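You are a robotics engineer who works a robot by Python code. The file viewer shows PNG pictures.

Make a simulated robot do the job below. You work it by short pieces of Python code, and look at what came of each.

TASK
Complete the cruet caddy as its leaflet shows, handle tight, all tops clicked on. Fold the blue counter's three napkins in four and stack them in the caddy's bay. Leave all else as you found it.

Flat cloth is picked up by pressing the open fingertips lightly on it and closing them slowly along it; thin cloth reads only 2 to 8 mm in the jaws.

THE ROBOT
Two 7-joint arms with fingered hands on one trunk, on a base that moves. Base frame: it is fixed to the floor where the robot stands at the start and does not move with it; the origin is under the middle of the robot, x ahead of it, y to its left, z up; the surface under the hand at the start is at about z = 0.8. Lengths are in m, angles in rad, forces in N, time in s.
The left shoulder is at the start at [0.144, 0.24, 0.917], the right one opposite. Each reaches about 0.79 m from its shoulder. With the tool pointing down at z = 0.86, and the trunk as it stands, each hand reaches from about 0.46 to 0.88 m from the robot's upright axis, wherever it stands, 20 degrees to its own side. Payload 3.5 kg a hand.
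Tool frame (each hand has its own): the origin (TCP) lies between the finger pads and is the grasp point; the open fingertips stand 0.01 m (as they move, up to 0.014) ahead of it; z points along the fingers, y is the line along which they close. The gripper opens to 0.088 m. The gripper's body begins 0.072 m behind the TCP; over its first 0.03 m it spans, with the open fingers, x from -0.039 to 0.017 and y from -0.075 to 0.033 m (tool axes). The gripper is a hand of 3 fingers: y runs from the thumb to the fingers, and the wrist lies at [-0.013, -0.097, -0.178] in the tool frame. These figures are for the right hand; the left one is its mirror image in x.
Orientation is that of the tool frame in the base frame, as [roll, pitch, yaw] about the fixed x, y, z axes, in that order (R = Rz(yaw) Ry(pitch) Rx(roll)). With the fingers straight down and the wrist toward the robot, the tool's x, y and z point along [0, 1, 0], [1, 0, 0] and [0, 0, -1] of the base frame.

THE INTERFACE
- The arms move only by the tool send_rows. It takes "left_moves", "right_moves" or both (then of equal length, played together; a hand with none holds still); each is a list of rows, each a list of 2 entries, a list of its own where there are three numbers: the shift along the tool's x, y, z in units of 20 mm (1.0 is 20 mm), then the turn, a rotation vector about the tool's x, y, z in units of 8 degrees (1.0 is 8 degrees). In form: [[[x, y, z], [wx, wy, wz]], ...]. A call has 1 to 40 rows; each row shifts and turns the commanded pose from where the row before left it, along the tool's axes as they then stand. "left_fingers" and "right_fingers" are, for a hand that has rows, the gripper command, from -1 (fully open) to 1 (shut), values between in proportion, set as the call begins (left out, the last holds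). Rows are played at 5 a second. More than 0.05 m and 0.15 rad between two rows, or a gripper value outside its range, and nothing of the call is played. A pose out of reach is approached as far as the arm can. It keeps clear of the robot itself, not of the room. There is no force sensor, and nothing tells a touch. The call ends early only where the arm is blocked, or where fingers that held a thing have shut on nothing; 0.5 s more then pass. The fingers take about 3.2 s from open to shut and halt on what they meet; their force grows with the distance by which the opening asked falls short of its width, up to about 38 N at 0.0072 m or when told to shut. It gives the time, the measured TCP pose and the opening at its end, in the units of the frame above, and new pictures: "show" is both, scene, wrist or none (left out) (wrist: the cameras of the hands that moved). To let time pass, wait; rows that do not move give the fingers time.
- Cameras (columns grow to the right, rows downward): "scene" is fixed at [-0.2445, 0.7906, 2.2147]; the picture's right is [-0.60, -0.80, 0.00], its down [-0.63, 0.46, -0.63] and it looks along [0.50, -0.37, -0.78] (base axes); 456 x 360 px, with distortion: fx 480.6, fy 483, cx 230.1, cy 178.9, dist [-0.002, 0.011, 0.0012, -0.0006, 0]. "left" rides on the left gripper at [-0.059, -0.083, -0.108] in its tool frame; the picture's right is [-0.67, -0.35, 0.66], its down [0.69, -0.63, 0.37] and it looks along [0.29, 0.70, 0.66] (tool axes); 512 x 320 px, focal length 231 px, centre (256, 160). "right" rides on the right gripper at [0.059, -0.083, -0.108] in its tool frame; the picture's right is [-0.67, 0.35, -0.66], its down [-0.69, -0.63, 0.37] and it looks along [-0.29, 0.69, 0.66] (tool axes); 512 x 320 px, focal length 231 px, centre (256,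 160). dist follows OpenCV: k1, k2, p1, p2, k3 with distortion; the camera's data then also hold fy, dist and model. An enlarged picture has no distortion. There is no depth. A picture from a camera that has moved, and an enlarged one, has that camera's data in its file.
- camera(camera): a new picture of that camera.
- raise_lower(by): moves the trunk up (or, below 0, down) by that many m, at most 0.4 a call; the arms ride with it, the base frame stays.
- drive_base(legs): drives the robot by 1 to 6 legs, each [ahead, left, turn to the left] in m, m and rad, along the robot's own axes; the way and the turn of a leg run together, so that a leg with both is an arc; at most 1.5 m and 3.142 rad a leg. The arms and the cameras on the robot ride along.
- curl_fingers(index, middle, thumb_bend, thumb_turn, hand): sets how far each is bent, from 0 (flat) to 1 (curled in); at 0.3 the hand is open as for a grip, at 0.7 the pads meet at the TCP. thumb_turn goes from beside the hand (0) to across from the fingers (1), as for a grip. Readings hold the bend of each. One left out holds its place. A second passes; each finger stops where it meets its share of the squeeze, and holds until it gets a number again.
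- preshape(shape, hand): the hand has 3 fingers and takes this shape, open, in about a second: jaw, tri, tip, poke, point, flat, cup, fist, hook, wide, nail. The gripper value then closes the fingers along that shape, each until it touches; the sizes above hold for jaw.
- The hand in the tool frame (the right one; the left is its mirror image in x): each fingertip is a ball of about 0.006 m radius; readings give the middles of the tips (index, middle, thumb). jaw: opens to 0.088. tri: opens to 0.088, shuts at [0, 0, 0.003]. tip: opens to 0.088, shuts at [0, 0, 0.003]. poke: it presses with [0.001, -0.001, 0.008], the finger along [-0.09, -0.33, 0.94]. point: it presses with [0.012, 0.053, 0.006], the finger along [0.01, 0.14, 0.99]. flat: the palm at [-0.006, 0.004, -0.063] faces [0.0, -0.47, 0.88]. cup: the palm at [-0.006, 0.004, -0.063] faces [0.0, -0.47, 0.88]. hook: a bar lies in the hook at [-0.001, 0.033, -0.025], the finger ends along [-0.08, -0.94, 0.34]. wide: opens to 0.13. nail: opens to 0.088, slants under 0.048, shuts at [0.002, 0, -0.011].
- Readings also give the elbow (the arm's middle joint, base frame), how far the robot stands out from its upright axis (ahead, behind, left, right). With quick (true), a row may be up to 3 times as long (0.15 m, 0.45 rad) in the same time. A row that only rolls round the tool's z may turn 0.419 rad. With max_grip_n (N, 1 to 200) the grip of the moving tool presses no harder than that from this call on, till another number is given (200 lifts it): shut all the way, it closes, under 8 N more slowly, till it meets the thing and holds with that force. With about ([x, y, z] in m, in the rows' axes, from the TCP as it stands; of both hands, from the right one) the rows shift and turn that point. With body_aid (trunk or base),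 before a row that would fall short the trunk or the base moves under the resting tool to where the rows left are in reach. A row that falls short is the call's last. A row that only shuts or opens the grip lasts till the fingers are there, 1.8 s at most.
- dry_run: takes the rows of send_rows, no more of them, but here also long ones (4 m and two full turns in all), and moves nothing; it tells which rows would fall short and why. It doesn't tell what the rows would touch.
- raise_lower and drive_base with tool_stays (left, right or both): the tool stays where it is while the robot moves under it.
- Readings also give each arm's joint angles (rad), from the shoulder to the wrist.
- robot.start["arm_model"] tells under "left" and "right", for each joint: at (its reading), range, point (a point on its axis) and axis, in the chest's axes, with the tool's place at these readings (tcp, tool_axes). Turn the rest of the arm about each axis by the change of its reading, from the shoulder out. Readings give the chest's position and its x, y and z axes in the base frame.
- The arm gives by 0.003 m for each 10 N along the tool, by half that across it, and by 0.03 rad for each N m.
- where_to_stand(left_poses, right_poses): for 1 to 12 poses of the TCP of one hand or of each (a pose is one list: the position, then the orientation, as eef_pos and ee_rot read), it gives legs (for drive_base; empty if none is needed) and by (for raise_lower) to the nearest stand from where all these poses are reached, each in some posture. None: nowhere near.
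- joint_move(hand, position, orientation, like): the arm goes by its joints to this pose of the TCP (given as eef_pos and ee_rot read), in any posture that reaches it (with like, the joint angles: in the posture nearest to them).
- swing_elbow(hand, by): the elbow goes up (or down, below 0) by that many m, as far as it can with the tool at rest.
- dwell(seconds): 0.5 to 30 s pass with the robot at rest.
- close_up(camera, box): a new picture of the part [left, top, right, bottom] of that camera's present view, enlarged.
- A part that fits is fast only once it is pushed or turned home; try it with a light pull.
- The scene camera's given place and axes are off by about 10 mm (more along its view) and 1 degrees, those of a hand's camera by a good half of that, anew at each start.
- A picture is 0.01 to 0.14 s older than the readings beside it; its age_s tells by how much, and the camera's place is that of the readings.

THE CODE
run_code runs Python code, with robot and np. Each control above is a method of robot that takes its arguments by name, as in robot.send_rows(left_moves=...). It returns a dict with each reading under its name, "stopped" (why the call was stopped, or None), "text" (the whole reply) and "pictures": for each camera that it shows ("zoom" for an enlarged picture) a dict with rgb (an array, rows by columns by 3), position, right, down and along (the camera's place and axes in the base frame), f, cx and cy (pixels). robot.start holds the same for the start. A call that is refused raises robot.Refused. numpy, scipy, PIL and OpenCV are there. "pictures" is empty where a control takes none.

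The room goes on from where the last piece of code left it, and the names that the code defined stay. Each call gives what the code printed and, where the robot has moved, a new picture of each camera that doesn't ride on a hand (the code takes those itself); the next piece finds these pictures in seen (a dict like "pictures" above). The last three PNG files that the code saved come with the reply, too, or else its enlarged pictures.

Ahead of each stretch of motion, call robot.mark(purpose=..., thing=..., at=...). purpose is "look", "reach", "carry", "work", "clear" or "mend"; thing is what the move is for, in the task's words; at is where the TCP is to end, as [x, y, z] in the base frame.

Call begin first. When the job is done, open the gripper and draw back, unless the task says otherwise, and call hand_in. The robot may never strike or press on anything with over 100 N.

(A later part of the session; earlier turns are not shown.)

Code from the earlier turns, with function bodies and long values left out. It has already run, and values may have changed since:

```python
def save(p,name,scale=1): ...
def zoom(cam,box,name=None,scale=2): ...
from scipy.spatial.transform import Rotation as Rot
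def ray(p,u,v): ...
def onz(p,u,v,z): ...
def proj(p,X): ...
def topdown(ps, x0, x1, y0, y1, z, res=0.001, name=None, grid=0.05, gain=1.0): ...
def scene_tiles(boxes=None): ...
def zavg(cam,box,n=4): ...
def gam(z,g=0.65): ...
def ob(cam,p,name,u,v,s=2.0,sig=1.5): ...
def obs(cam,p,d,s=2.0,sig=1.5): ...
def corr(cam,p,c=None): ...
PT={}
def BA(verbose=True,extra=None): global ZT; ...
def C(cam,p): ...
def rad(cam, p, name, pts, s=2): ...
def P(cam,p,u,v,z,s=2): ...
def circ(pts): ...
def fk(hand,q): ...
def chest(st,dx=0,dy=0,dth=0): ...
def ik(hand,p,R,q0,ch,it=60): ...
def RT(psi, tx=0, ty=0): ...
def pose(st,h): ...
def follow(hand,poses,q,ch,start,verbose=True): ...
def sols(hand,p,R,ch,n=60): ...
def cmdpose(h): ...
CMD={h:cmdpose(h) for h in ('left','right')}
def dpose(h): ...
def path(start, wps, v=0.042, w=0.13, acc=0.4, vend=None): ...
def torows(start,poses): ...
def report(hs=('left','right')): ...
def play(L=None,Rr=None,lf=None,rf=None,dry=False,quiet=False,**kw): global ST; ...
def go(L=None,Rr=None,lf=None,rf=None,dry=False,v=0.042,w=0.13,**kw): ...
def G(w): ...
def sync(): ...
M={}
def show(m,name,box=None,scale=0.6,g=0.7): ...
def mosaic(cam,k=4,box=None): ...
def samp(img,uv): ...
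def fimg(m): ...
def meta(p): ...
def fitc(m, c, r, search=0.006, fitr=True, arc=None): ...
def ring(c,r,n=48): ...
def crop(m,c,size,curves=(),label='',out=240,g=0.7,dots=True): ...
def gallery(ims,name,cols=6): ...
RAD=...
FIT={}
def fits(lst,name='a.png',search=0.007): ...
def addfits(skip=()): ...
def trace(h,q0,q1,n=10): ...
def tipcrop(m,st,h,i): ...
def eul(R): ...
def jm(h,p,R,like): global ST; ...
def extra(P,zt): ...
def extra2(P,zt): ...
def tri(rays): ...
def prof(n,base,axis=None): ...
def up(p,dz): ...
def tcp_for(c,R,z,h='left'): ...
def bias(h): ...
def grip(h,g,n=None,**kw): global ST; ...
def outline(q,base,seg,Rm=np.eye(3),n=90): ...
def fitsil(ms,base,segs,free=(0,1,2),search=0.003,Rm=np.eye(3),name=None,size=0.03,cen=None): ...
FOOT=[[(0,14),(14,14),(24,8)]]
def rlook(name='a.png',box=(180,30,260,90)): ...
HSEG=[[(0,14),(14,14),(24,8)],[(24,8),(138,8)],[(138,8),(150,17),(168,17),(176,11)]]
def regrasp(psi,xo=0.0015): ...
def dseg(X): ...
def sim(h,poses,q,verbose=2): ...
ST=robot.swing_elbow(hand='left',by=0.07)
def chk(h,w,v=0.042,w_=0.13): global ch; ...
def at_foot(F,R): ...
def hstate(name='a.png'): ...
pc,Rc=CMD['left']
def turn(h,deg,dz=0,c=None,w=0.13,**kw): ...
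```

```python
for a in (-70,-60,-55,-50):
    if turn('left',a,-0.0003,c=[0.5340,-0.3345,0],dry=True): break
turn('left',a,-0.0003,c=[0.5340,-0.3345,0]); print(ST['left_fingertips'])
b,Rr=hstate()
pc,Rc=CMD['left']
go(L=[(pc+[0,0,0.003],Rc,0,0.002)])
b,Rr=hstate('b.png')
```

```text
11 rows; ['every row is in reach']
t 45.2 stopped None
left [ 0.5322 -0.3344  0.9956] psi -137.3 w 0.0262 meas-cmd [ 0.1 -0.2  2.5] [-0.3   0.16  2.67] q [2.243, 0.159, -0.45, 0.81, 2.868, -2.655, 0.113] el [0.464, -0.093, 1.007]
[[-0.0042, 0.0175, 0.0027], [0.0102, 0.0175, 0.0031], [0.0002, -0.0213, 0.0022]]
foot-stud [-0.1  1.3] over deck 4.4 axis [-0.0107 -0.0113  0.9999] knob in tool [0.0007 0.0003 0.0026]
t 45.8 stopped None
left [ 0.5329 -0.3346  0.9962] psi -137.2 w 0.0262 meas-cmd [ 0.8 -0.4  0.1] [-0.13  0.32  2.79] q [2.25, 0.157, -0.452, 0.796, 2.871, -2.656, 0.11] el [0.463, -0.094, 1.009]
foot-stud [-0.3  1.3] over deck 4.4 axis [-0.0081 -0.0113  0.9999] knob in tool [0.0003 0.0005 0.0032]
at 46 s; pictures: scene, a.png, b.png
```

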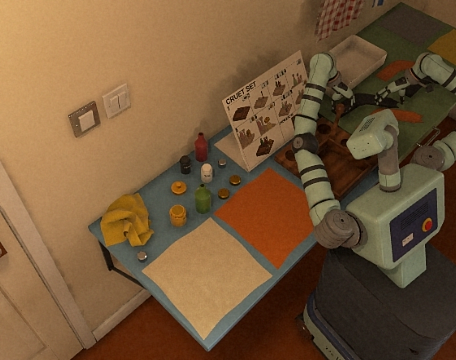

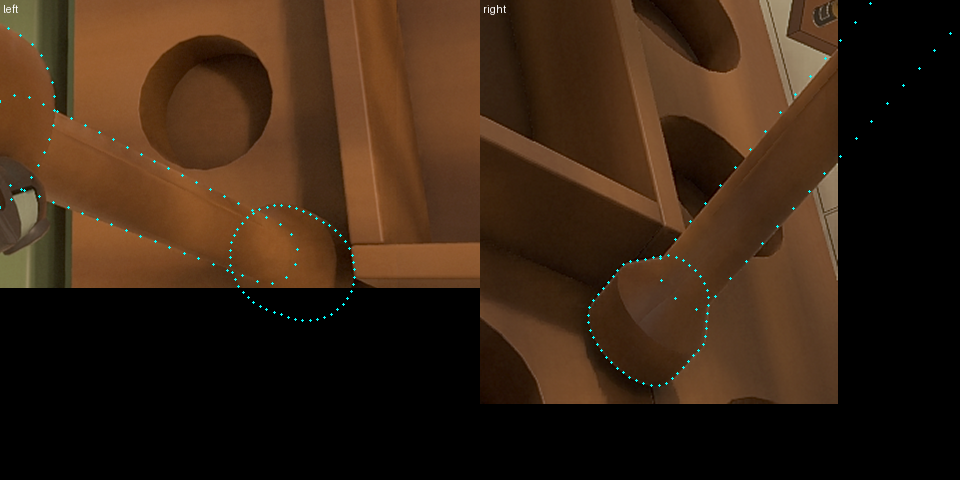

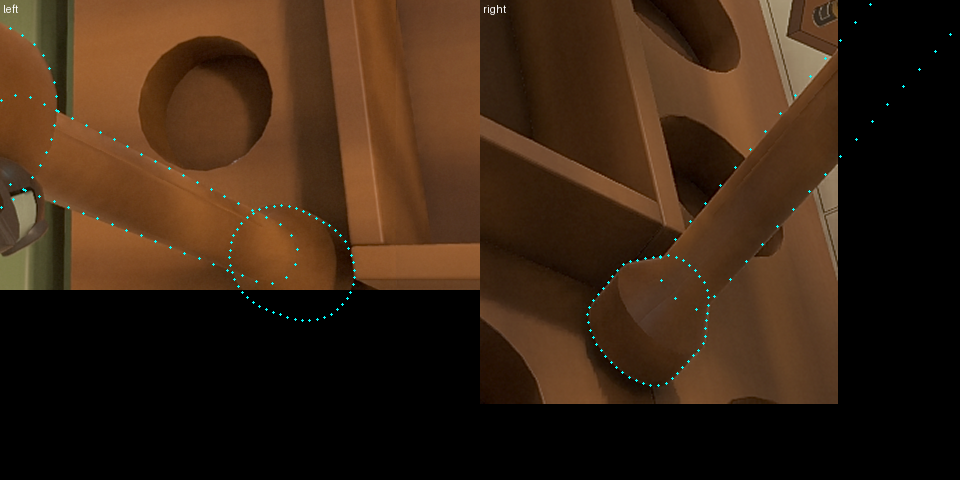

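```python
CS=np.array([0.5338,-0.3343])
def psi_of(h): R=CMD[h][1]; return np.degrees(np.arctan2(R[1,1],R[0,1]))
def roll_rows(h,deg,step):
    n=int(np.ceil(np.radians(abs(deg))/step))+1; wt=np.ones(n); wt[0]=wt[-1]=0.5; t=np.cumsum(wt)/wt.sum(); pc,Rc=CMD[h]
    return [(pc,Rc@Rot.from_euler('z',-deg*s,degrees=True).as_matrix()) for s in t]
def stroke(z,a0=18,a1=-125,force=16,feed=0.001):
    # let go, wind back, grip, turn clockwise
    pc,Rc=CMD['left']; p=np.r_[CS,z]
    play([(pc+(p-pc)*s,Rc) for s in (0.3,0.7,1.0)]+[(p,R) for _,R in roll_rows('left',a0-psi_of('left'),0.3)],lf=G(0.05),quiet=True)
    pc,Rc=CMD['left']
    play([(pc-[0,0,feed*s],Rc) for s in (0,0,0,0,0.5,1)]+[(pc-[0,0,feed],R) for _,R in roll_rows('left',a1-a0,0.2)],lf=1.0,max_grip_n=force)
    print(ST['left_fingertips'])
stroke(0.9945)
b,Rr=hstate()
def caddy(name='b.png'):
    M['Rc']=mosaic('right',4,(0,0,3,2)); fits({'Rc':['hM','hS','hP']},name,0.004); FIT.clear()
caddy()
```

```text
t 55.8 stopped None
left [ 0.534  -0.3351  0.9945] psi -122.4 w 0.0253 meas-cmd [ 0.2 -0.8  1. ] [-0.14 -0.25  2.57] q [2.183, 0.246, -0.513, 1.016, 2.621, -2.335, 0.15] el [0.476, -0.066, 0.996]
[[-0.005, 0.0187, 0.0027], [0.009, 0.0179, 0.0029], [-0.0014, -0.0209, 0.0021]]
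foot-stud [-0.6  0.3] over deck 4.7 axis [-0.0044 -0.0037  1.    ] knob in tool [-0.001   0.0004  0.0012]
at 56 s; pictures: scene, a.png, b.png
```

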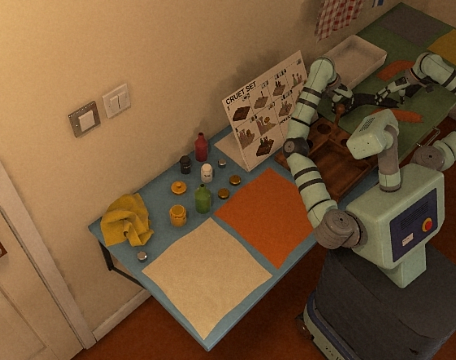

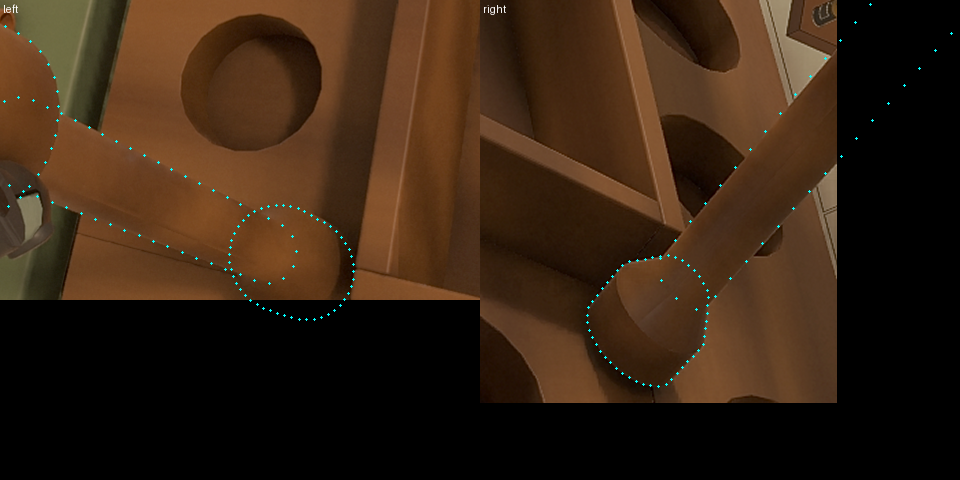

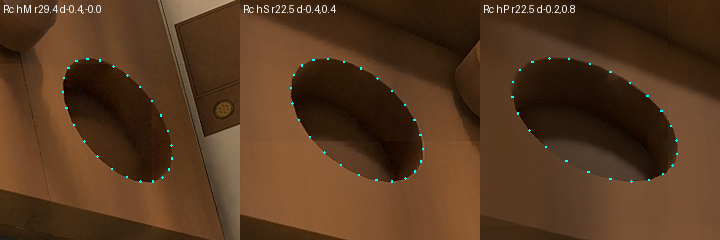

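```python
sync(); report(['left'])
HL=[]
def hz(lab=''):
    m=zavg('right',(176,24,261,77),3); m['cam']='right'
    b,_,x=fitsil([m],np.array([0.5336,-0.3343,0.833]),FOOT+[[(24,8),(60,8)]],(0,2),0.0015)
    HL.append(crop(m,np.array([0.5336,-0.3343,0.842]),0.026,[],lab+' %.2f'%((b[2]-0.8286)*1000),out=480,g=0.55)); print(lab,'foot over deck %.2f'%((b[2]-0.8286)*1000),x); gallery(HL[-6:],'a.png',3)
hz('held')
play([CMD['left']],lf=G(0.05)); hz('let go')
```

```text
t 55.8 stopped None
left [ 0.534  -0.3351  0.9945] psi -122.4 w 0.0253 meas-cmd [-0.1 -0.2  0.4] [-0.08 -0.22 -0.15] q [2.183, 0.246, -0.513, 1.016, 2.621, -2.335, 0.15] el [0.476, -0.066, 0.996]
held foot over deck 4.59 [0.12 0.19]
t 57.1 stopped None
left [ 0.5346 -0.3355  0.9941] psi -122.3 w 0.0488 meas-cmd [ 0.5 -0.6 -0. ] [-0.02 -0.26 -0.04] q [2.183, 0.248, -0.513, 1.018, 2.62, -2.335, 0.152] el [0.476, -0.066, 0.996]
let go foot over deck 4.56 [0.15 0.16]
at 57 s; pictures: scene, a.png
```

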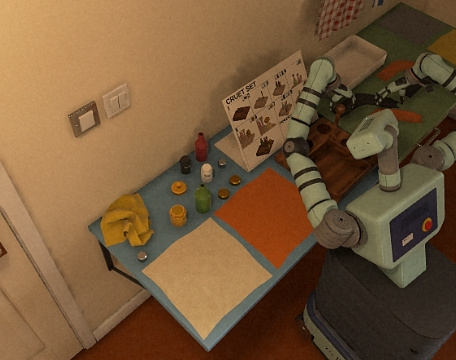

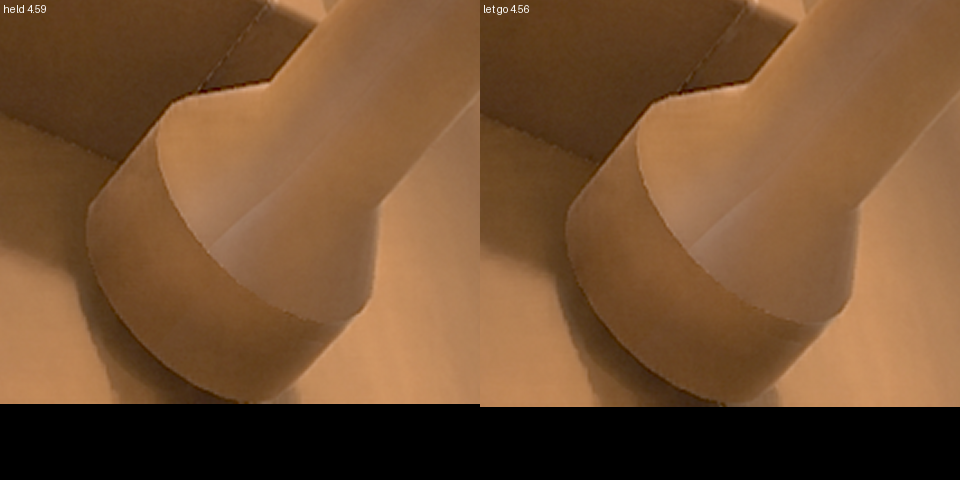

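```python
def stroke(z,a0=18,a1=-122,force=16,feed=0.0025,step=0.2):
    pc,Rc=CMD['left']; p=np.r_[CS,z]; rr=roll_rows('left',a0-psi_of('left'),0.3)
    rr=[(pc+(p-pc)*min(1,(i+1)/3),R) for i,(_,R) in enumerate(rr)]
    # pure rolls may be long; keep the shifting rows short
    k=0
    if np.linalg.norm(p-pc)>1e-5:
        pre=[(p,Rc@Rot.from_euler('z',-5,degrees=True).as_matrix())]; CM=CMD['left']; CMD['left']=pre[0]
        rr=pre+roll_rows('left',a0-psi_of('left'),0.3); CMD['left']=CM
    play(rr,quiet=True)
    play([CMD['left']],lf=1.0,max_grip_n=force,quiet=True); wd=ST['left_grip_width']
    pc,Rc=CMD['left']; pre=[(pc-[0,0,feed],Rc@Rot.from_euler('z',4,degrees=True).as_matrix())]; CMD['left']=pre[0]
    rr=pre+roll_rows('left',a1-psi_of('left'),step); CMD['left']=(pc,Rc)
    play(rr); print(wd,ST['left_fingertips'])
stroke(0.9955); hz('s3')
```

```text
t 64.7 stopped None
left [ 0.5337 -0.3341  0.9945] psi -122.1 w 0.0264 meas-cmd [-0.1  0.2  1.5] [-0.02  0.08 -0.09] q [2.185, 0.26, -0.529, 1.025, 2.628, -2.318, 0.147] el [0.477, -0.062, 0.997]
0.0277 [[-0.0055, 0.0185, 0.0029], [0.009, 0.0177, 0.0033], [0.0022, -0.0205, 0.0019]]
s3 foot over deck 4.09 [ 0.1  -0.31]
at 65 s; pictures: scene, a.png
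```

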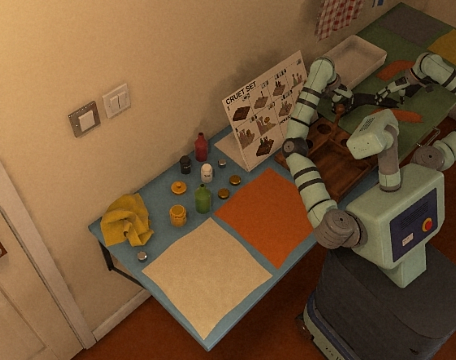

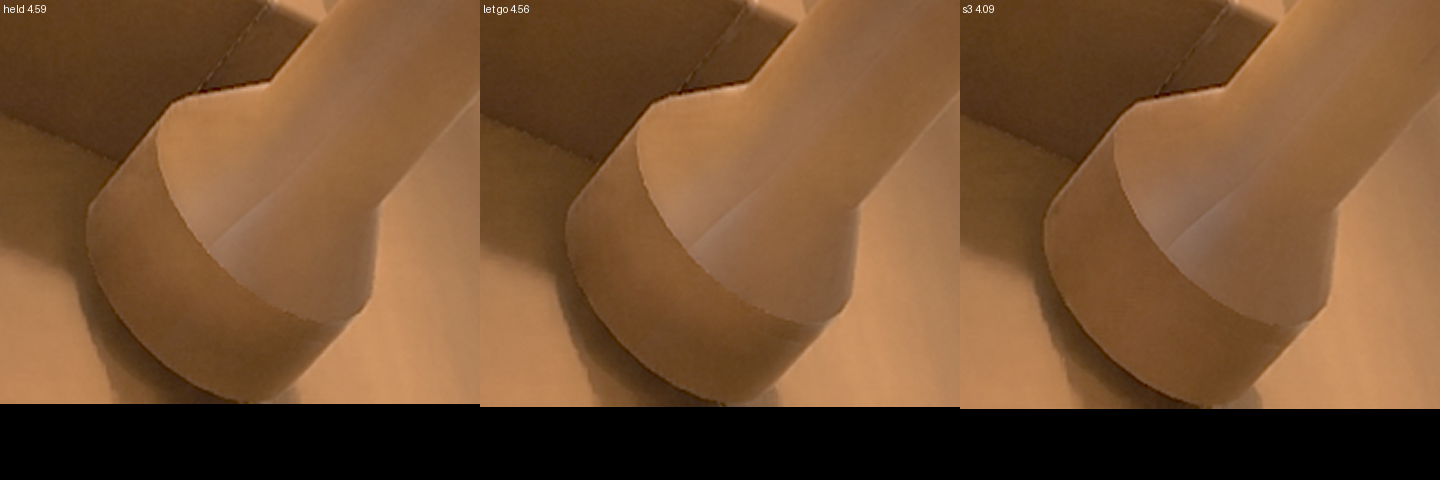

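```python
pc,Rc=CMD['left']
def rows_seq(angs,step=0.3):
    CM=CMD['left']; out=[]
    for a in angs:
        out+=roll_rows('left',a-psi_of('left'),step); CMD['left']=out[-1]
    CMD['left']=CM; return out
for a0,a1 in ((30,-130),(38,-135),(45,-135),(52,-135),(60,-135)):
    print(a0,a1); play(rows_seq([a0,a1]),dry=True)
```

```text
30 -130
21 rows; ['every row is in reach']
38 -135
23 rows; ['every row is in reach']
45 -135
23 rows; ["left hand would fall short: row 11 (row 11: the arm would meet the robot's body; short by 0.0 m and 0.105 rad; another posture of the arm reaches the last pose; with body_aid the robot looks for a place from which the rows are in reach)"]
52 -135
24 rows; ["left hand would fall short: row 11, 12, 13 (row 11: the arm would meet the robot's body; short by 0.0 m and 0.209 rad; another posture of the arm reaches the last pose; with body_aid the robot looks for a place from which the rows are in reach)"]
60 -135
25 rows; ["left hand would fall short: row 11, 12, 13, 14 (row 11: the arm would meet the robot's body; short by 0.0 m and 0.244 rad; another posture of the arm reaches the last pose; with body_aid the robot looks for a place from which the rows are in reach)"]
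at 65 s; pictures: scene
```

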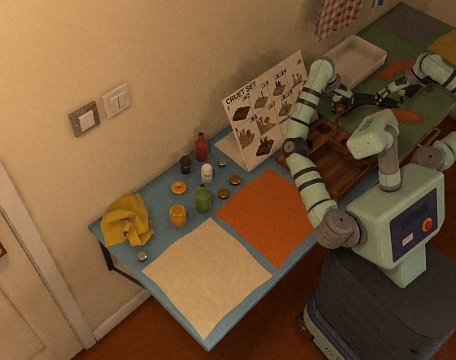

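```python
def hz(lab=''):
    m=zavg('right',(176,28,261,81),3); m['cam']='right'
    b,_,x=fitsil([m],np.array([0.5336,-0.3343,0.8286+HZ[-1]/1000]),FOOT+[[(24,8),(60,8)]],(0,2),0.0012); HZ.append((b[2]-0.8286)*1000)
    m2=zoom('right',(70,20,155,73)); m2['cam']='right'; c,r,s=fitc(m2,PT['hP'],0.0225,0.003)
    HL.append(crop(m,np.array([0.5336,-0.3343,0.840]),0.026,[],lab+' %.2f'%HZ[-1],out=480,g=0.55)); print(lab,'foot over deck %.2f'%HZ[-1],x,'pepper hole shift',((c-PT['hP'])*1000).round(1)); gallery(HL[-6:],'a.png',3)
    return np.linalg.norm(c-PT['hP'])
HZ=[4.09]
for i in range(4):
    play([CMD['left']],lf=G(0.048),quiet=True)
    stroke(0.8286+HZ[-1]/1000+0.1628,32,-131,16,0.002,0.26)
    sh=hz('s%d'%(i+4))
    if ST['stopped'] or sh>0.002 or HZ[-2]-HZ[-1]<0.25 or HZ[-1]<1.0: break
```

```text
t 73.9 stopped None
left [ 0.5337 -0.3344  0.9947] psi -130.8 w 0.0268 meas-cmd [-0.1 -0.1  1.2] [-0.19  0.24  0.21] q [2.215, 0.211, -0.506, 0.906, 2.752, -2.47, 0.086] el [0.471, -0.078, 1.004]
0.0264 [[-0.0053, 0.0191, 0.003], [0.0097, 0.018, 0.0029], [0.0007, -0.0203, 0.0017]]
s4 foot over deck 3.64 [ 0.06 -0.45] pepper hole shift [-0.1  0.9  0. ]
t 83.2 stopped None
left [ 0.5339 -0.3349  0.9939] psi -131.1 w 0.026 meas-cmd [ 0.1 -0.6  0.9] [-0.21  0.04 -0.08] q [2.215, 0.213, -0.511, 0.911, 2.751, -2.463, 0.077] el [0.471, -0.077, 1.003]
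0.0286 [[-0.0057, 0.0186, 0.0025], [0.0093, 0.0183, 0.0027], [0.0008, -0.0205, 0.002]]
s5 foot over deck 2.91 [ 0.16 -0.73] pepper hole shift [-0.1  0.8  0. ]
t 92.5 stopped None
left [ 0.5339 -0.3347  0.9933] psi -130.8 w 0.026 meas-cmd [ 0.1 -0.4  1. ] [0.06 0.18 0.21] q [2.213, 0.209, -0.506, 0.908, 2.751, -2.471, 0.087] el [0.471, -0.078, 1.003]
0.0266 [[-0.0031, 0.019, 0.0033], [0.0097, 0.0182, 0.0027], [0.0007, -0.0212, 0.0013]]
s6 foot over deck 2.56 [ 0.12 -0.35] pepper hole shift [-0.1  0.9  0. ]
t 101.9 stopped None
left [ 0.5344 -0.3347  0.9932] psi -130.6 w 0.0266 meas-cmd [ 0.6 -0.4  1.2] [-0.2  -0.12  0.38] q [2.208, 0.216, -0.518, 0.916, 2.74, -2.447, 0.066] el [0.471, -0.076, 1.003]
0.0275 [[-0.0048, 0.019, 0.0028], [0.0093, 0.0174, 0.0033], [0.0004, -0.0208, 0.0019]]
s7 foot over deck 1.85 [-0.05 -0.71] pepper hole shift [-0.2  0.8  0. ]
at 102 s; pictures: scene, a.png
```

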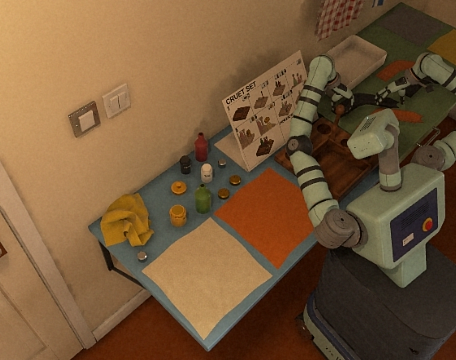

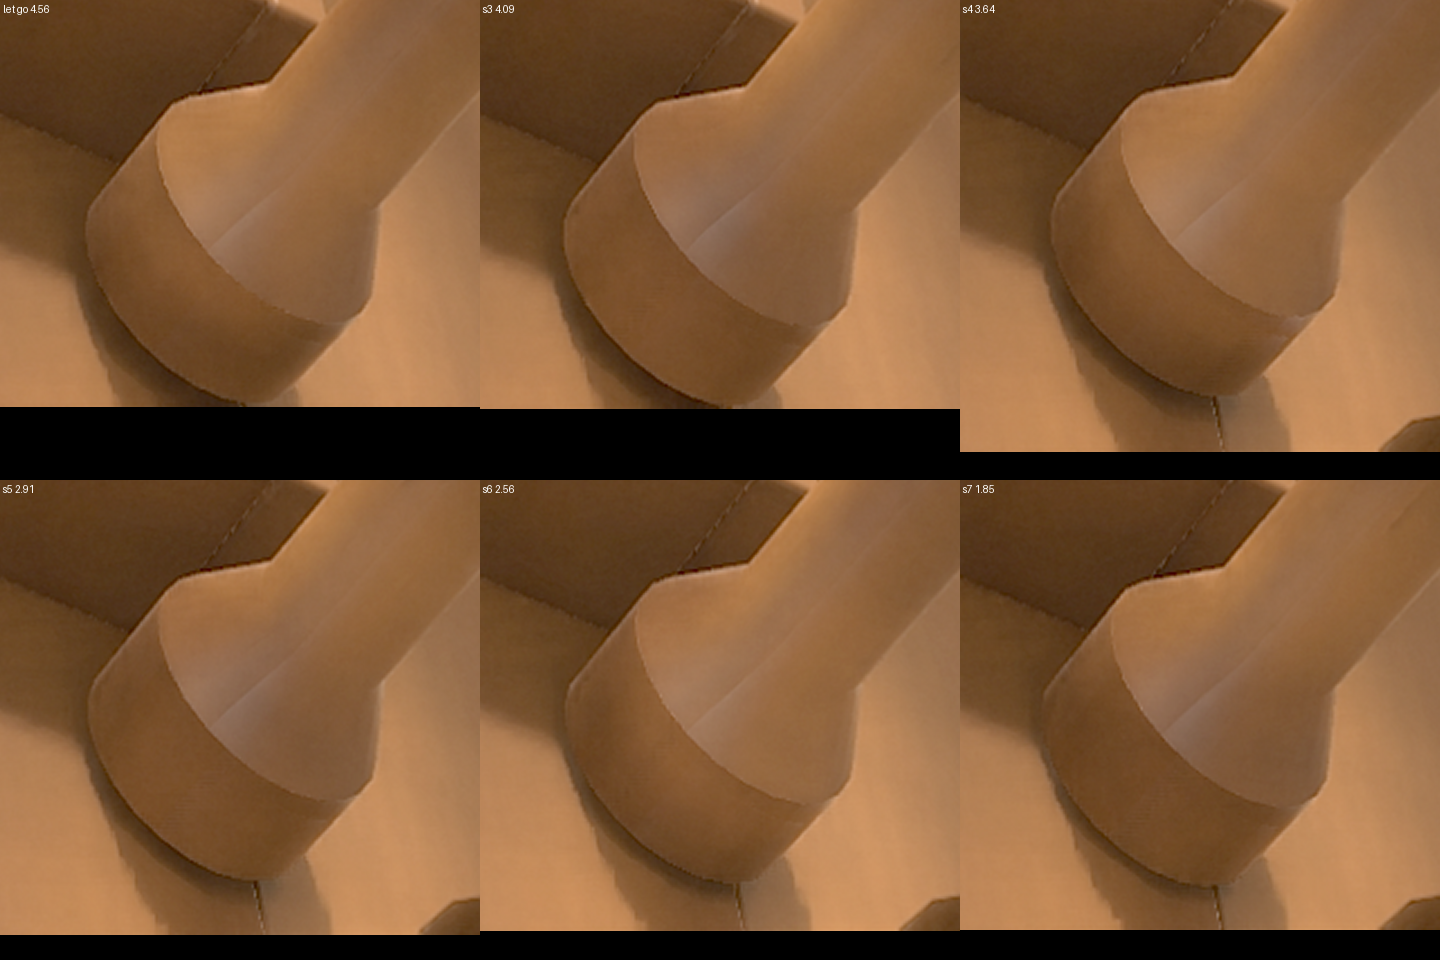

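```python
for i in range(2):
    play([CMD['left']],lf=G(0.048),quiet=True)
    stroke(0.8286+HZ[-1]/1000+0.1628,32,-131,10,0.0015,0.26)
    sh=hz('s%d'%(i+8))
    if ST['stopped'] or sh>0.002 or HZ[-2]-HZ[-1]<0.25 or HZ[-1]<1.0: break
z=zavg('scene',[292,102,368,162],2); save(gam(z),'b.png',2)
```

```text
t 111.0 stopped None
left [ 0.534  -0.3345  0.9921] psi -130.7 w 0.0282 meas-cmd [ 0.2 -0.2  0.3] [0.15 0.1  0.32] q [2.208, 0.206, -0.497, 0.913, 2.745, -2.478, 0.096] el [0.471, -0.078, 1.001]
0.0284 [[-0.0049, 0.019, 0.0037], [0.0103, 0.0179, 0.0023], [-0.0003, -0.0209, 0.0023]]
s8 foot over deck 1.06 [ 0.08 -0.79] pepper hole shift [-0.1  0.8  0. ]
t 120.4 stopped None
left [ 0.5338 -0.3342  0.9916] psi -130.7 w 0.0262 meas-cmd [0.  0.1 0.6] [-0.38  0.03  0.32] q [2.199, 0.213, -0.503, 0.929, 2.737, -2.457, 0.084] el [0.472, -0.076, 1.0]
0.0264 [[-0.0057, 0.019, 0.0045], [0.0096, 0.0181, 0.0033], [0.0003, -0.0206, 0.0023]]
s9 foot over deck 0.67 [-0.08 -0.39] pepper hole shift [-0.3  0.8  0. ]
at 120 s; pictures: scene, a.png, b.png
```

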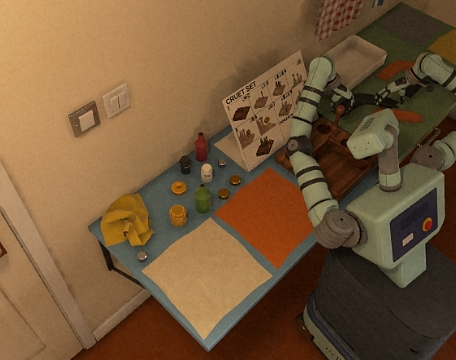

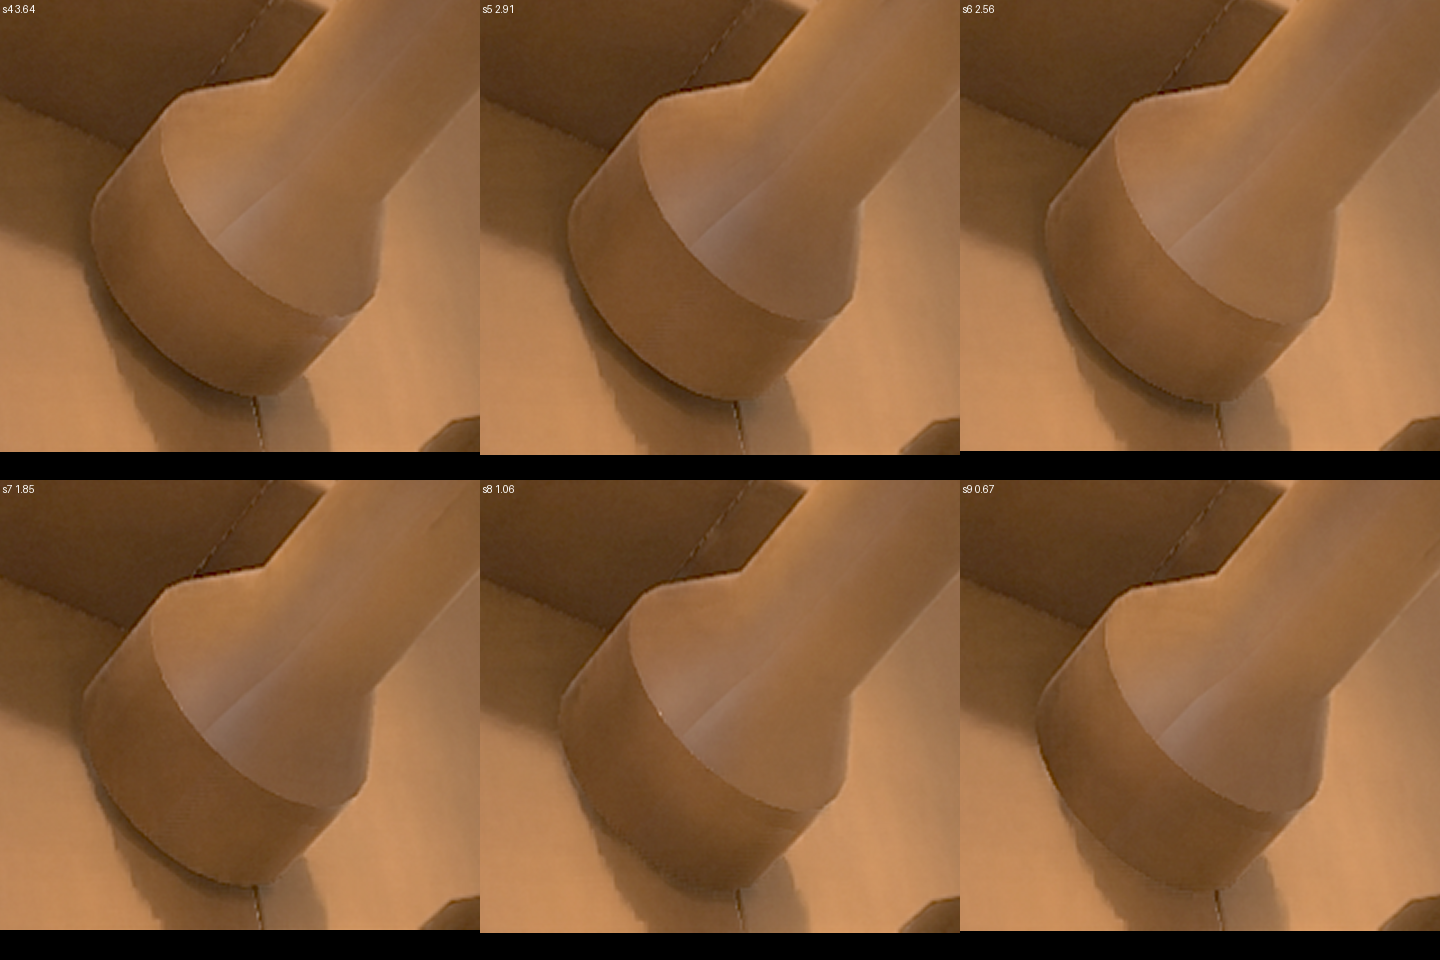

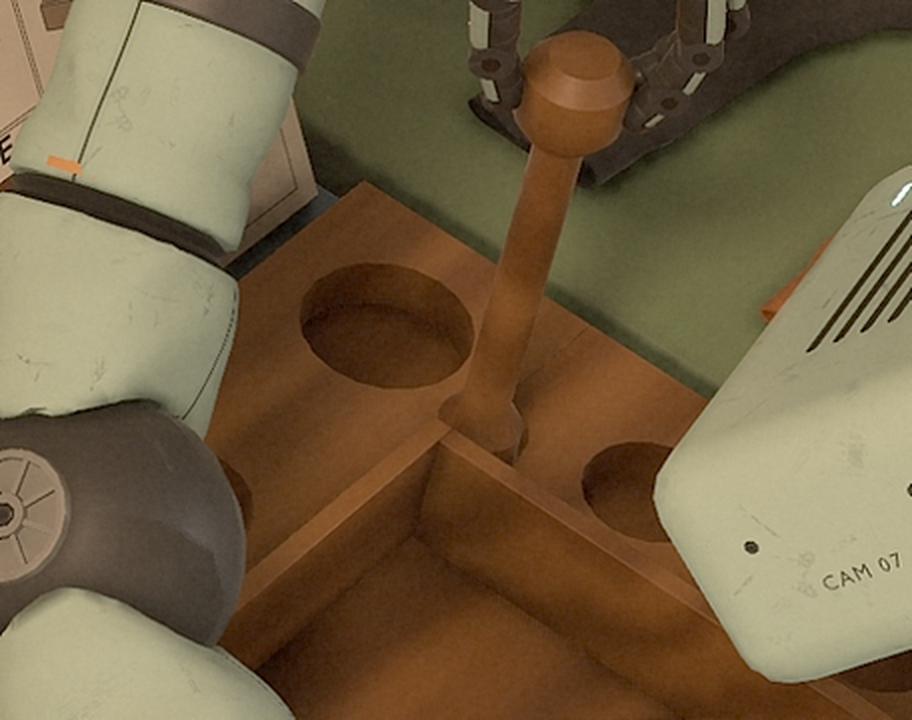

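```python
Rh=RT(65)
wr=[((0.452,-0.42,0.89),Rh,0.03,0.016),((0.445,-0.390,0.862),Rh,0.015,0.012),((0.445,-0.390,0.8325),Rh,0,0.006)]
chk('right',wr)
pr=path(CMD['right'],wr)
pl_=rows_seq([32],0.25)
ok=play(pl_+rows_seq([32])[-1:],pr,dry=True)
CMs=dict(CMD)
full=rows_seq([32,-131]); print(len(pr),len(full)); play([CMD['left']]*4+full,pr,dry=True)
```

```text
right 19 rows; ik err 0.000 lowest elbow [ 0.268 -0.73   1.009] end [ 0.268 -0.73   1.009] q [ 1.58  1.83 -0.82  2.49  2.23 -1.04  0.27]
19 rows; ['every row is in reach']
19 22
26 rows; ['every row is in reach']
at 120 s; pictures: scene
```

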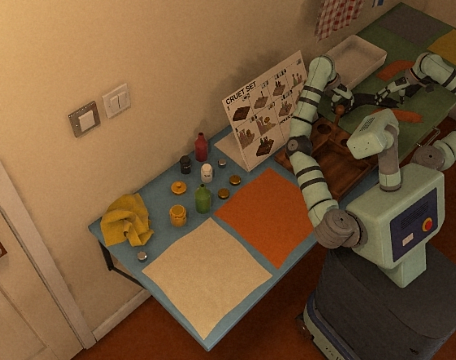

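```python
wr=[((0.456,-0.42,0.89),Rh,0.03,0.016),((0.449,-0.391,0.862),Rh,0.015,0.012),((0.449,-0.391,0.8325),Rh,0,0.006)]
robot.mark(purpose='work',thing='caddy handle (tighten, caddy steadied)',at=[0.534,-0.334,0.992])
pc,Rc=CMD['left']; pre=[CMD['left']]*6+[(np.r_[CS,0.9918],Rc)]; CM=CMD['left']; CMD['left']=pre[-1]; rr=pre+roll_rows('left',32-psi_of('left'),0.26); CMD['left']=CM
play(rr,path(CMD['right'],wr),lf=G(0.048),rf=G(0.012))
print(ST['right_fingertips'])
play([CMD['left']],lf=1.0,max_grip_n=24)
KL=[]
def knobpic(lab):
    z=zavg('left',(270,190,398,270),2); z['cam']='left'; pl,Rl=pose(ST,'left')
    KL.append(crop(z,pl+Rl@[0,0,0.02],0.03,[],lab,out=480,g=0.5)); gallery(KL[-6:],'a.png',3)
knobpic('start')
for i in range(3):
    play(roll_rows('left',-54,0.2)); print(ST['left_fingertips']); knobpic('%d'%psi_of('left'))
    if dpose('left')[1][2]>0.8: break
z=zavg('scene',[280,102,394,192],2); save(gam(z),'b.png',2)
```

```text
t 124.9 stopped None
left [ 0.5333 -0.333   0.992 ] psi 32.4 w 0.0491 meas-cmd [-0.5  1.3  0.2] [0.01 0.11 0.38] q [2.82, 0.305, -1.559, 1.197, 2.644, -2.328, 2.784] el [0.386, -0.092, 1.148]
right [ 0.4498 -0.3908  0.8375] psi 64.7 w 0.0134 meas-cmd [0.8 0.2 5. ] [ 0.07  0.09 -0.3 ] q [1.946, 1.861, -1.203, 2.491, 2.25, -1.018, 0.223] el [0.261, -0.725, 1.022]
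[[0.0053, 0.0117, 0.0028], [-0.009, 0.012, 0.0031], [0.0004, -0.0121, 0.0021]]
t 127.5 stopped None
left [ 0.5333 -0.3343  0.9923] psi 32.3 w 0.022 meas-cmd [-0.5  0.   0.5] [0.04 0.05 0.33] q [2.822, 0.3, -1.56, 1.19, 2.644, -2.328, 2.782] el [0.385, -0.094, 1.148]
t 129.6 stopped None
left [ 0.5351 -0.3339  0.9925] psi -21.5 w 0.0216 meas-cmd [1.3 0.4 0.7] [-0.13 -0.12  0.53] q [2.391, 0.48, -0.981, 1.555, 2.072, -2.143, 1.944] el [0.465, -0.02, 1.065]
[[-0.0022, 0.019, 0.0037], [0.009, 0.0159, 0.0025], [-0.0065, -0.0182, 0.0022]]
t 131.7 stopped None
left [ 0.5397 -0.3356  0.9931] psi -75.4 w 0.0073 meas-cmd [ 5.9 -1.3  1.3] [-0.12 -0.13  0.61] q [2.101, 0.363, -0.552, 1.447, 2.11, -2.082, 0.88] el [0.488, -0.027, 0.979]
[[-0.002, 0.0073, 0.0017], [0.0079, 0.0104, 0.0037], [0.0073, 0.0076, -0.006]]
t 133.4 stopped None
left [ 0.5359 -0.3382  0.9924] psi -129.7 w 0.0018 meas-cmd [ 2.1 -3.9  0.6] [-0.36 -0.14  0.29] q [2.21, 0.213, -0.504, 0.918, 2.717, -2.44, 0.075] el [0.472, -0.077, 1.001]
[[-0.0027, 0.0047, 0.0028], [0.0082, 0.0088, 0.0053], [0.0039, 0.0051, -0.0041]]
at 133 s; pictures: scene, a.png, b.png
```

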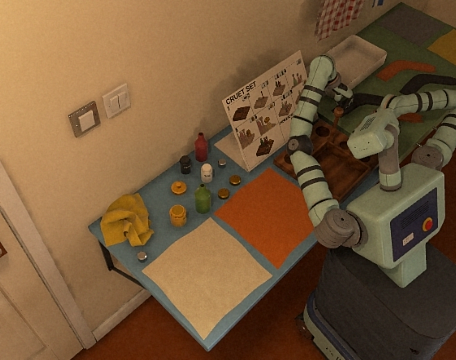

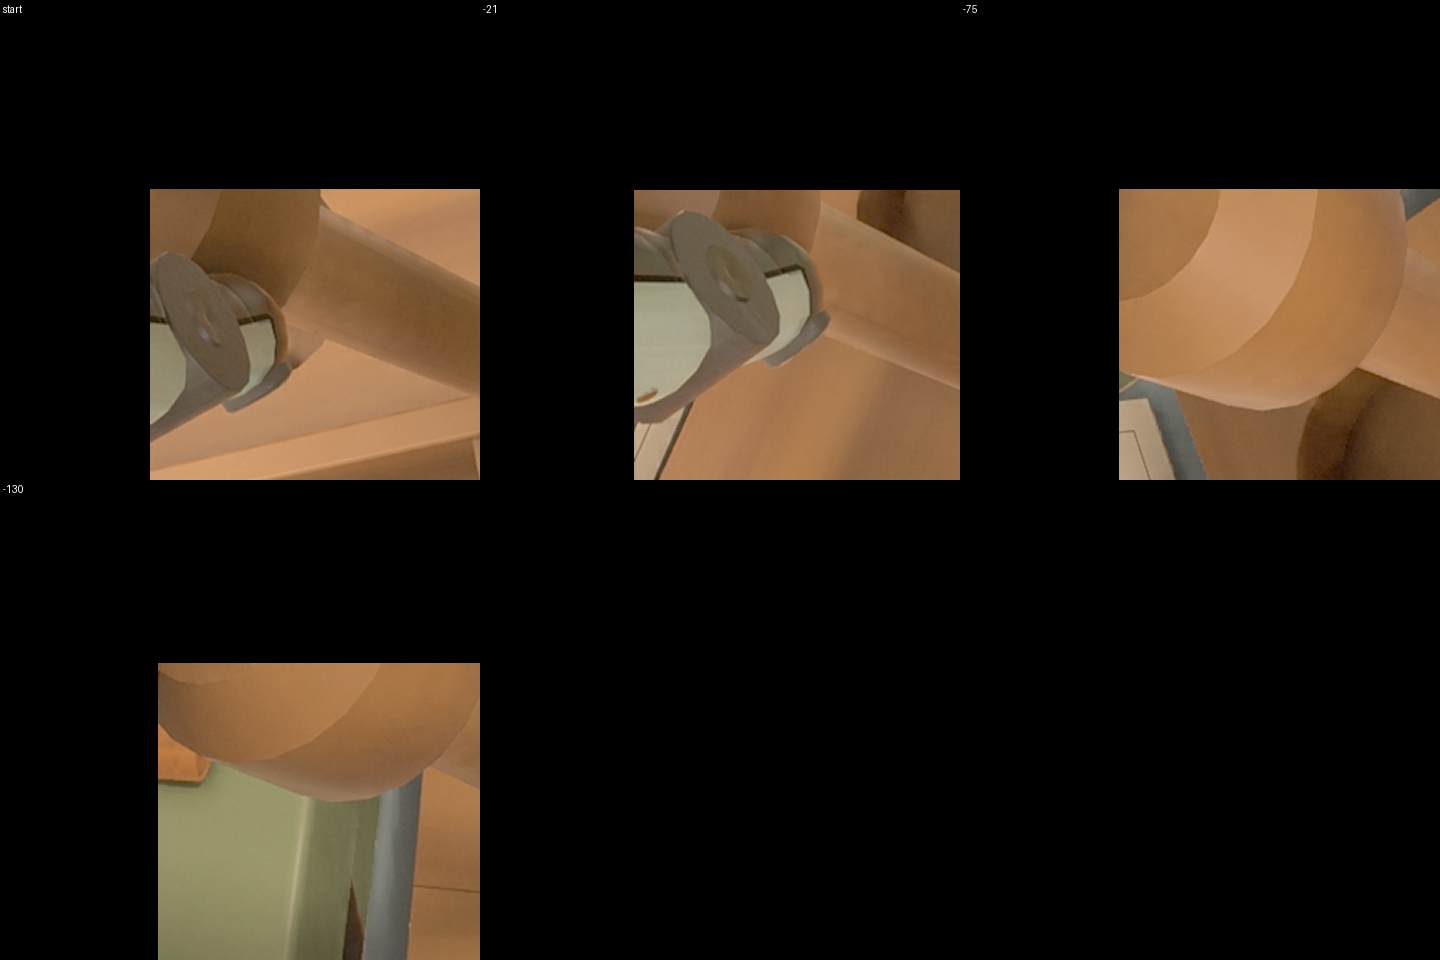

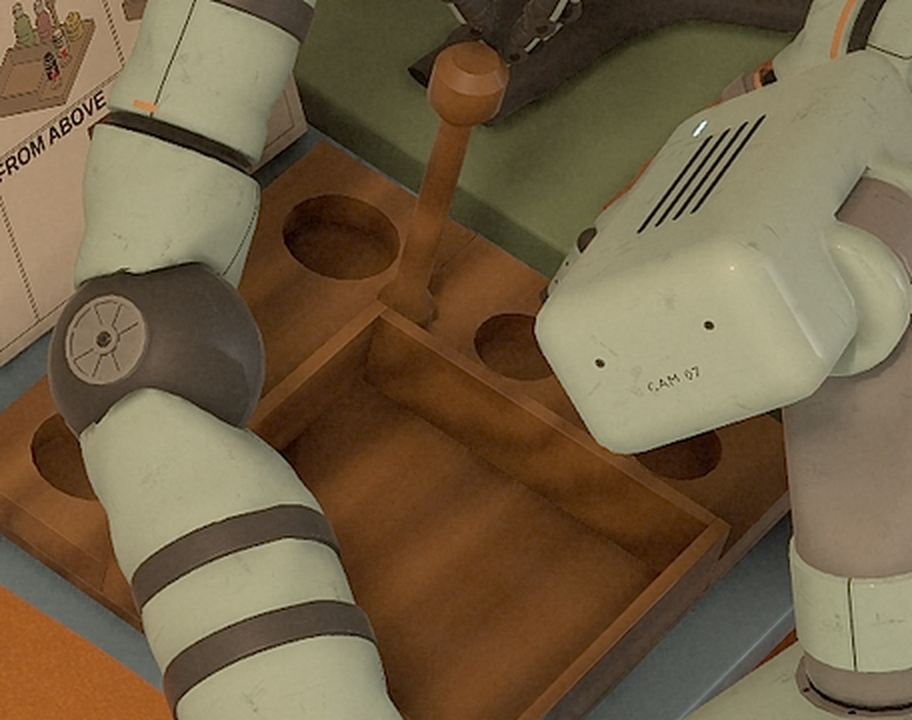

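```python
pc,Rc=CMD['left']
robot.mark(purpose='mend',thing='caddy handle (grip anew)',at=[0.534,-0.334,0.992])
play([(pc+Rc@[x,0,0],Rc) for x in (0.008,0.016,0.02,0.02,0.02,0.02,0.02,0.02,0.02,0.012,0.005,0.0)],lf=G(0.056)); print(ST['left_fingertips']); report(['right'])
M['L9']=mosaic('left',4); M['R9']=mosaic('right',4); M['S9']=mosaic('scene',6,(228,60,2,3))
show(M['L9'],'a.png'); show(M['R9'],'b.png')
fits({'S9':['hM','hS','hG'],'L9':['hS','hP']},'c.png',0.008); FIT.clear()
```

```text
t 136.3 stopped None
left [ 0.5333 -0.3338  0.9919] psi -129.6 w 0.0557 meas-cmd [-0.5  0.5  0.1] [-0.02 -0.2   0.41] q [2.206, 0.218, -0.517, 0.929, 2.724, -2.438, 0.082] el [0.472, -0.075, 1.0]
[[-0.0048, 0.0339, 0.0033], [0.008, 0.0342, 0.0029], [0.0003, -0.035, 0.0023]]
t 136.3 stopped None
right [ 0.4492 -0.391   0.8368] psi 64.8 w 0.0112 meas-cmd [0.2 0.  4.3] [-0.02  0.01 -0.19] q [1.95, 1.866, -1.201, 2.494, 2.251, -1.019, 0.222] el [0.26, -0.725, 1.022]
at 136 s; pictures: scene, a.png, b.png, c.png
```

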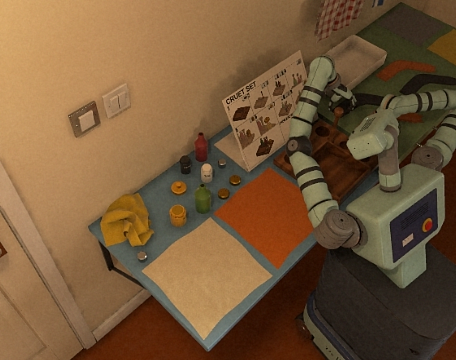

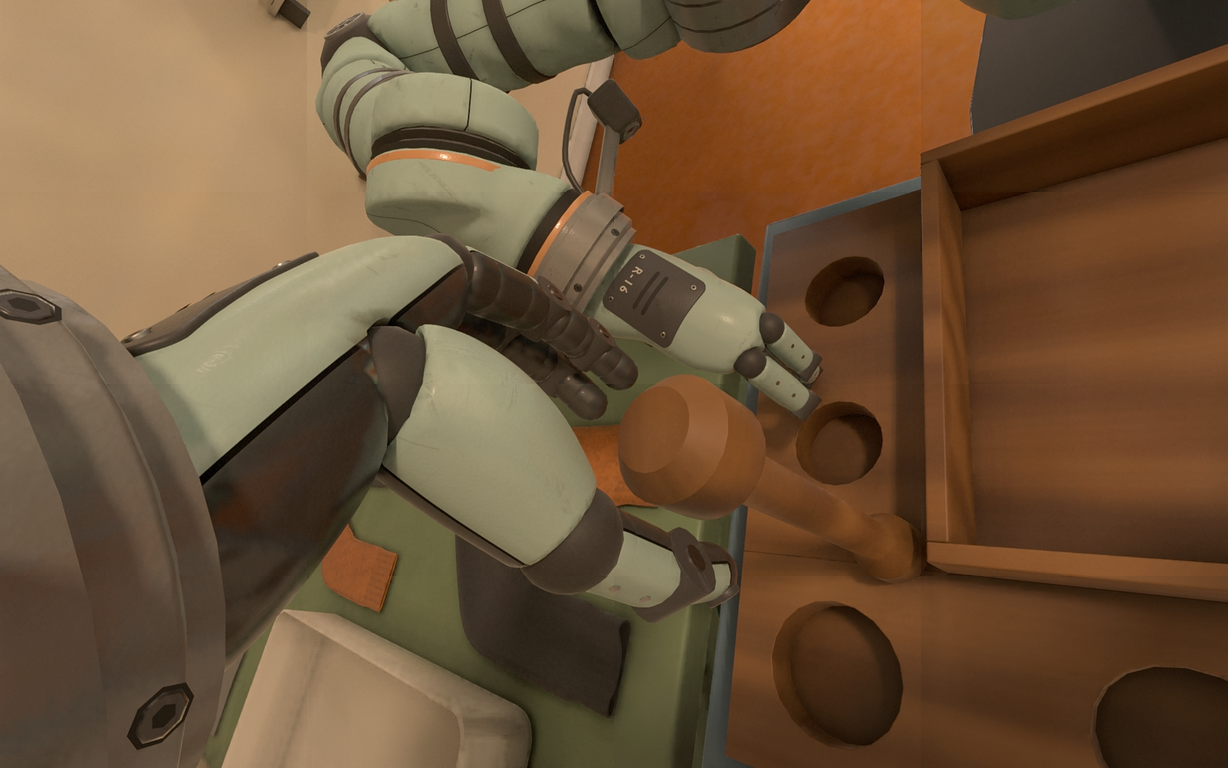

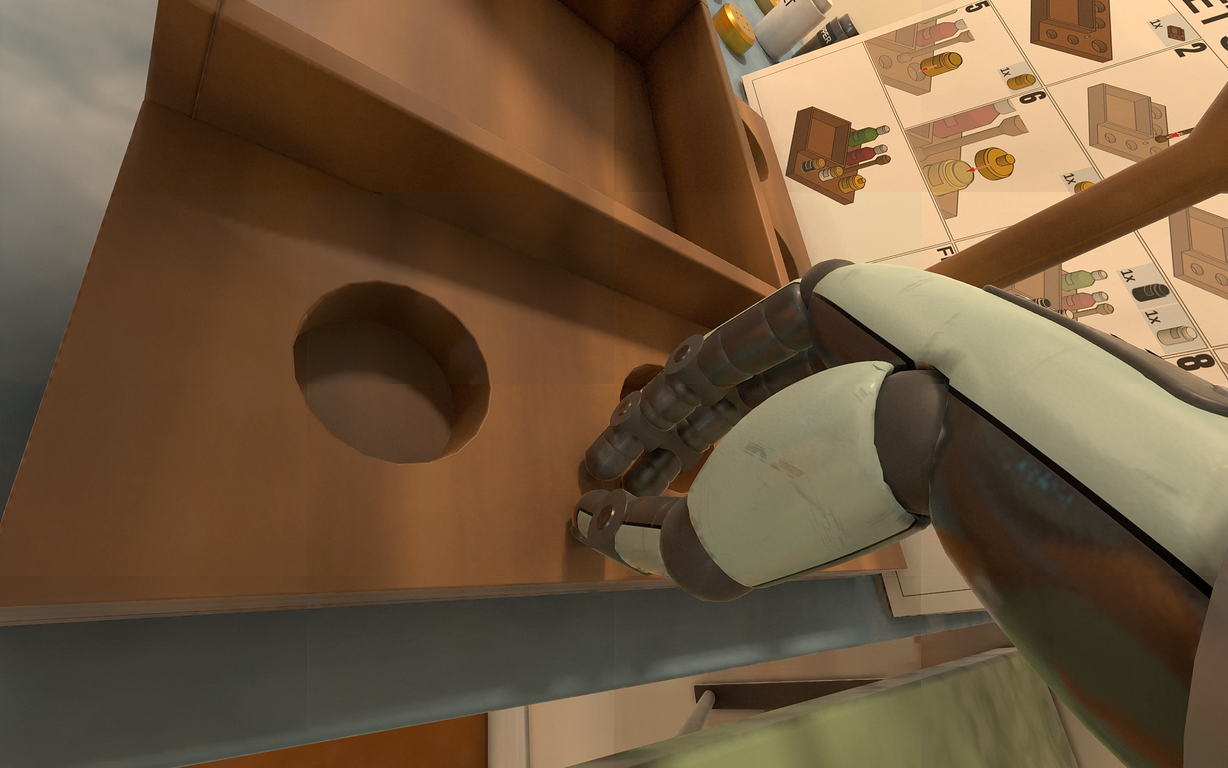

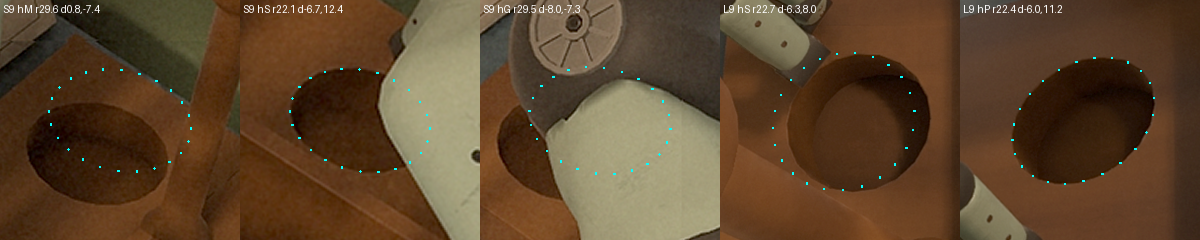

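```python
PT0={k:v.copy() for k,v in PT.items()}
def caddyfit(lst,d0=(0,0),search=0.004,name='c.png'):
    A=[];B=[];ims=[]
    for k,ns in lst.items():
        for n in ns:
            c,r,s=fitc(M[k],PT[n]+[d0[0],d0[1],0],RAD[n],search); A.append(PT0[n][:2]); B.append(c[:2])
            ims.append(crop(M[k],c,RAD[n]*1.7,[ring(c,r,24)],'%s %s r%.1f d%.1f,%.1f'%(k,n,r*1000,*((c-PT0[n])[:2]*1000))))
    gallery(ims,name); A=np.array(A);B=np.array(B); a=A-A.mean(0); b=B-B.mean(0)
    th=np.arctan2((a[:,0]*b[:,1]-a[:,1]*b[:,0]).sum(),(a*b).sum()); Rz=np.array([[np.cos(th),-np.sin(th)],[np.sin(th),np.cos(th)]])
    print('turn %.2f deg'%np.degrees(th),'resid',((a@Rz.T-b)*1000).round(1).tolist())
    for n in ('hG','hR','hM','hS','hP','stud'): PT[n]=np.r_[Rz@(PT0[n][:2]-A.mean(0))+B.mean(0),PT0[n][2]]; print(n,PT[n],((PT[n]-PT0[n])*1000).round(1))
PT0['hP']=np.array([0.398,-0.3835,0.8286]); PT0['stud']=np.array([0.5338,-0.3343,0.8413])
caddyfit({'L9':['hS','hP','hM','hR'],'R9':['hP'],'S9':['hM']},(-0.0065,0.0125),0.004)
b,Rr,x=fitsil([M['L9'],M['R9'],M['S9']],np.r_[PT['stud'][:2],0.829],HSEG,(0,1,2),0.0015,np.eye(3),'a.png',0.10); print(b,x)
```

```text
turn 1.37 deg resid [[-0.1, -0.6], [-0.2, -0.5], [0.0, -0.0], [0.7, 0.0], [-0.9, 0.2], [0.6, 1.0]]
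hG [ 0.55   -0.1398  0.8286] [-11.8  14.    0. ]
hR [ 0.5651 -0.2233  0.8285] [-9.8 14.3  0. ]
hM [ 0.5856 -0.3363  0.8285] [-7.1 14.8  0. ]
hS [ 0.4805 -0.3576  0.8286] [-6.6 12.3  0. ]
hP [ 0.3917 -0.3733  0.8286] [-6.3 10.2  0. ]
stud [ 0.5263 -0.3209  0.8413] [-7.5 13.4  0. ]
[ 0.5271 -0.3218  0.8309] [ 0.74 -0.9   1.89]
at 136 s; pictures: c.png, a.png
```

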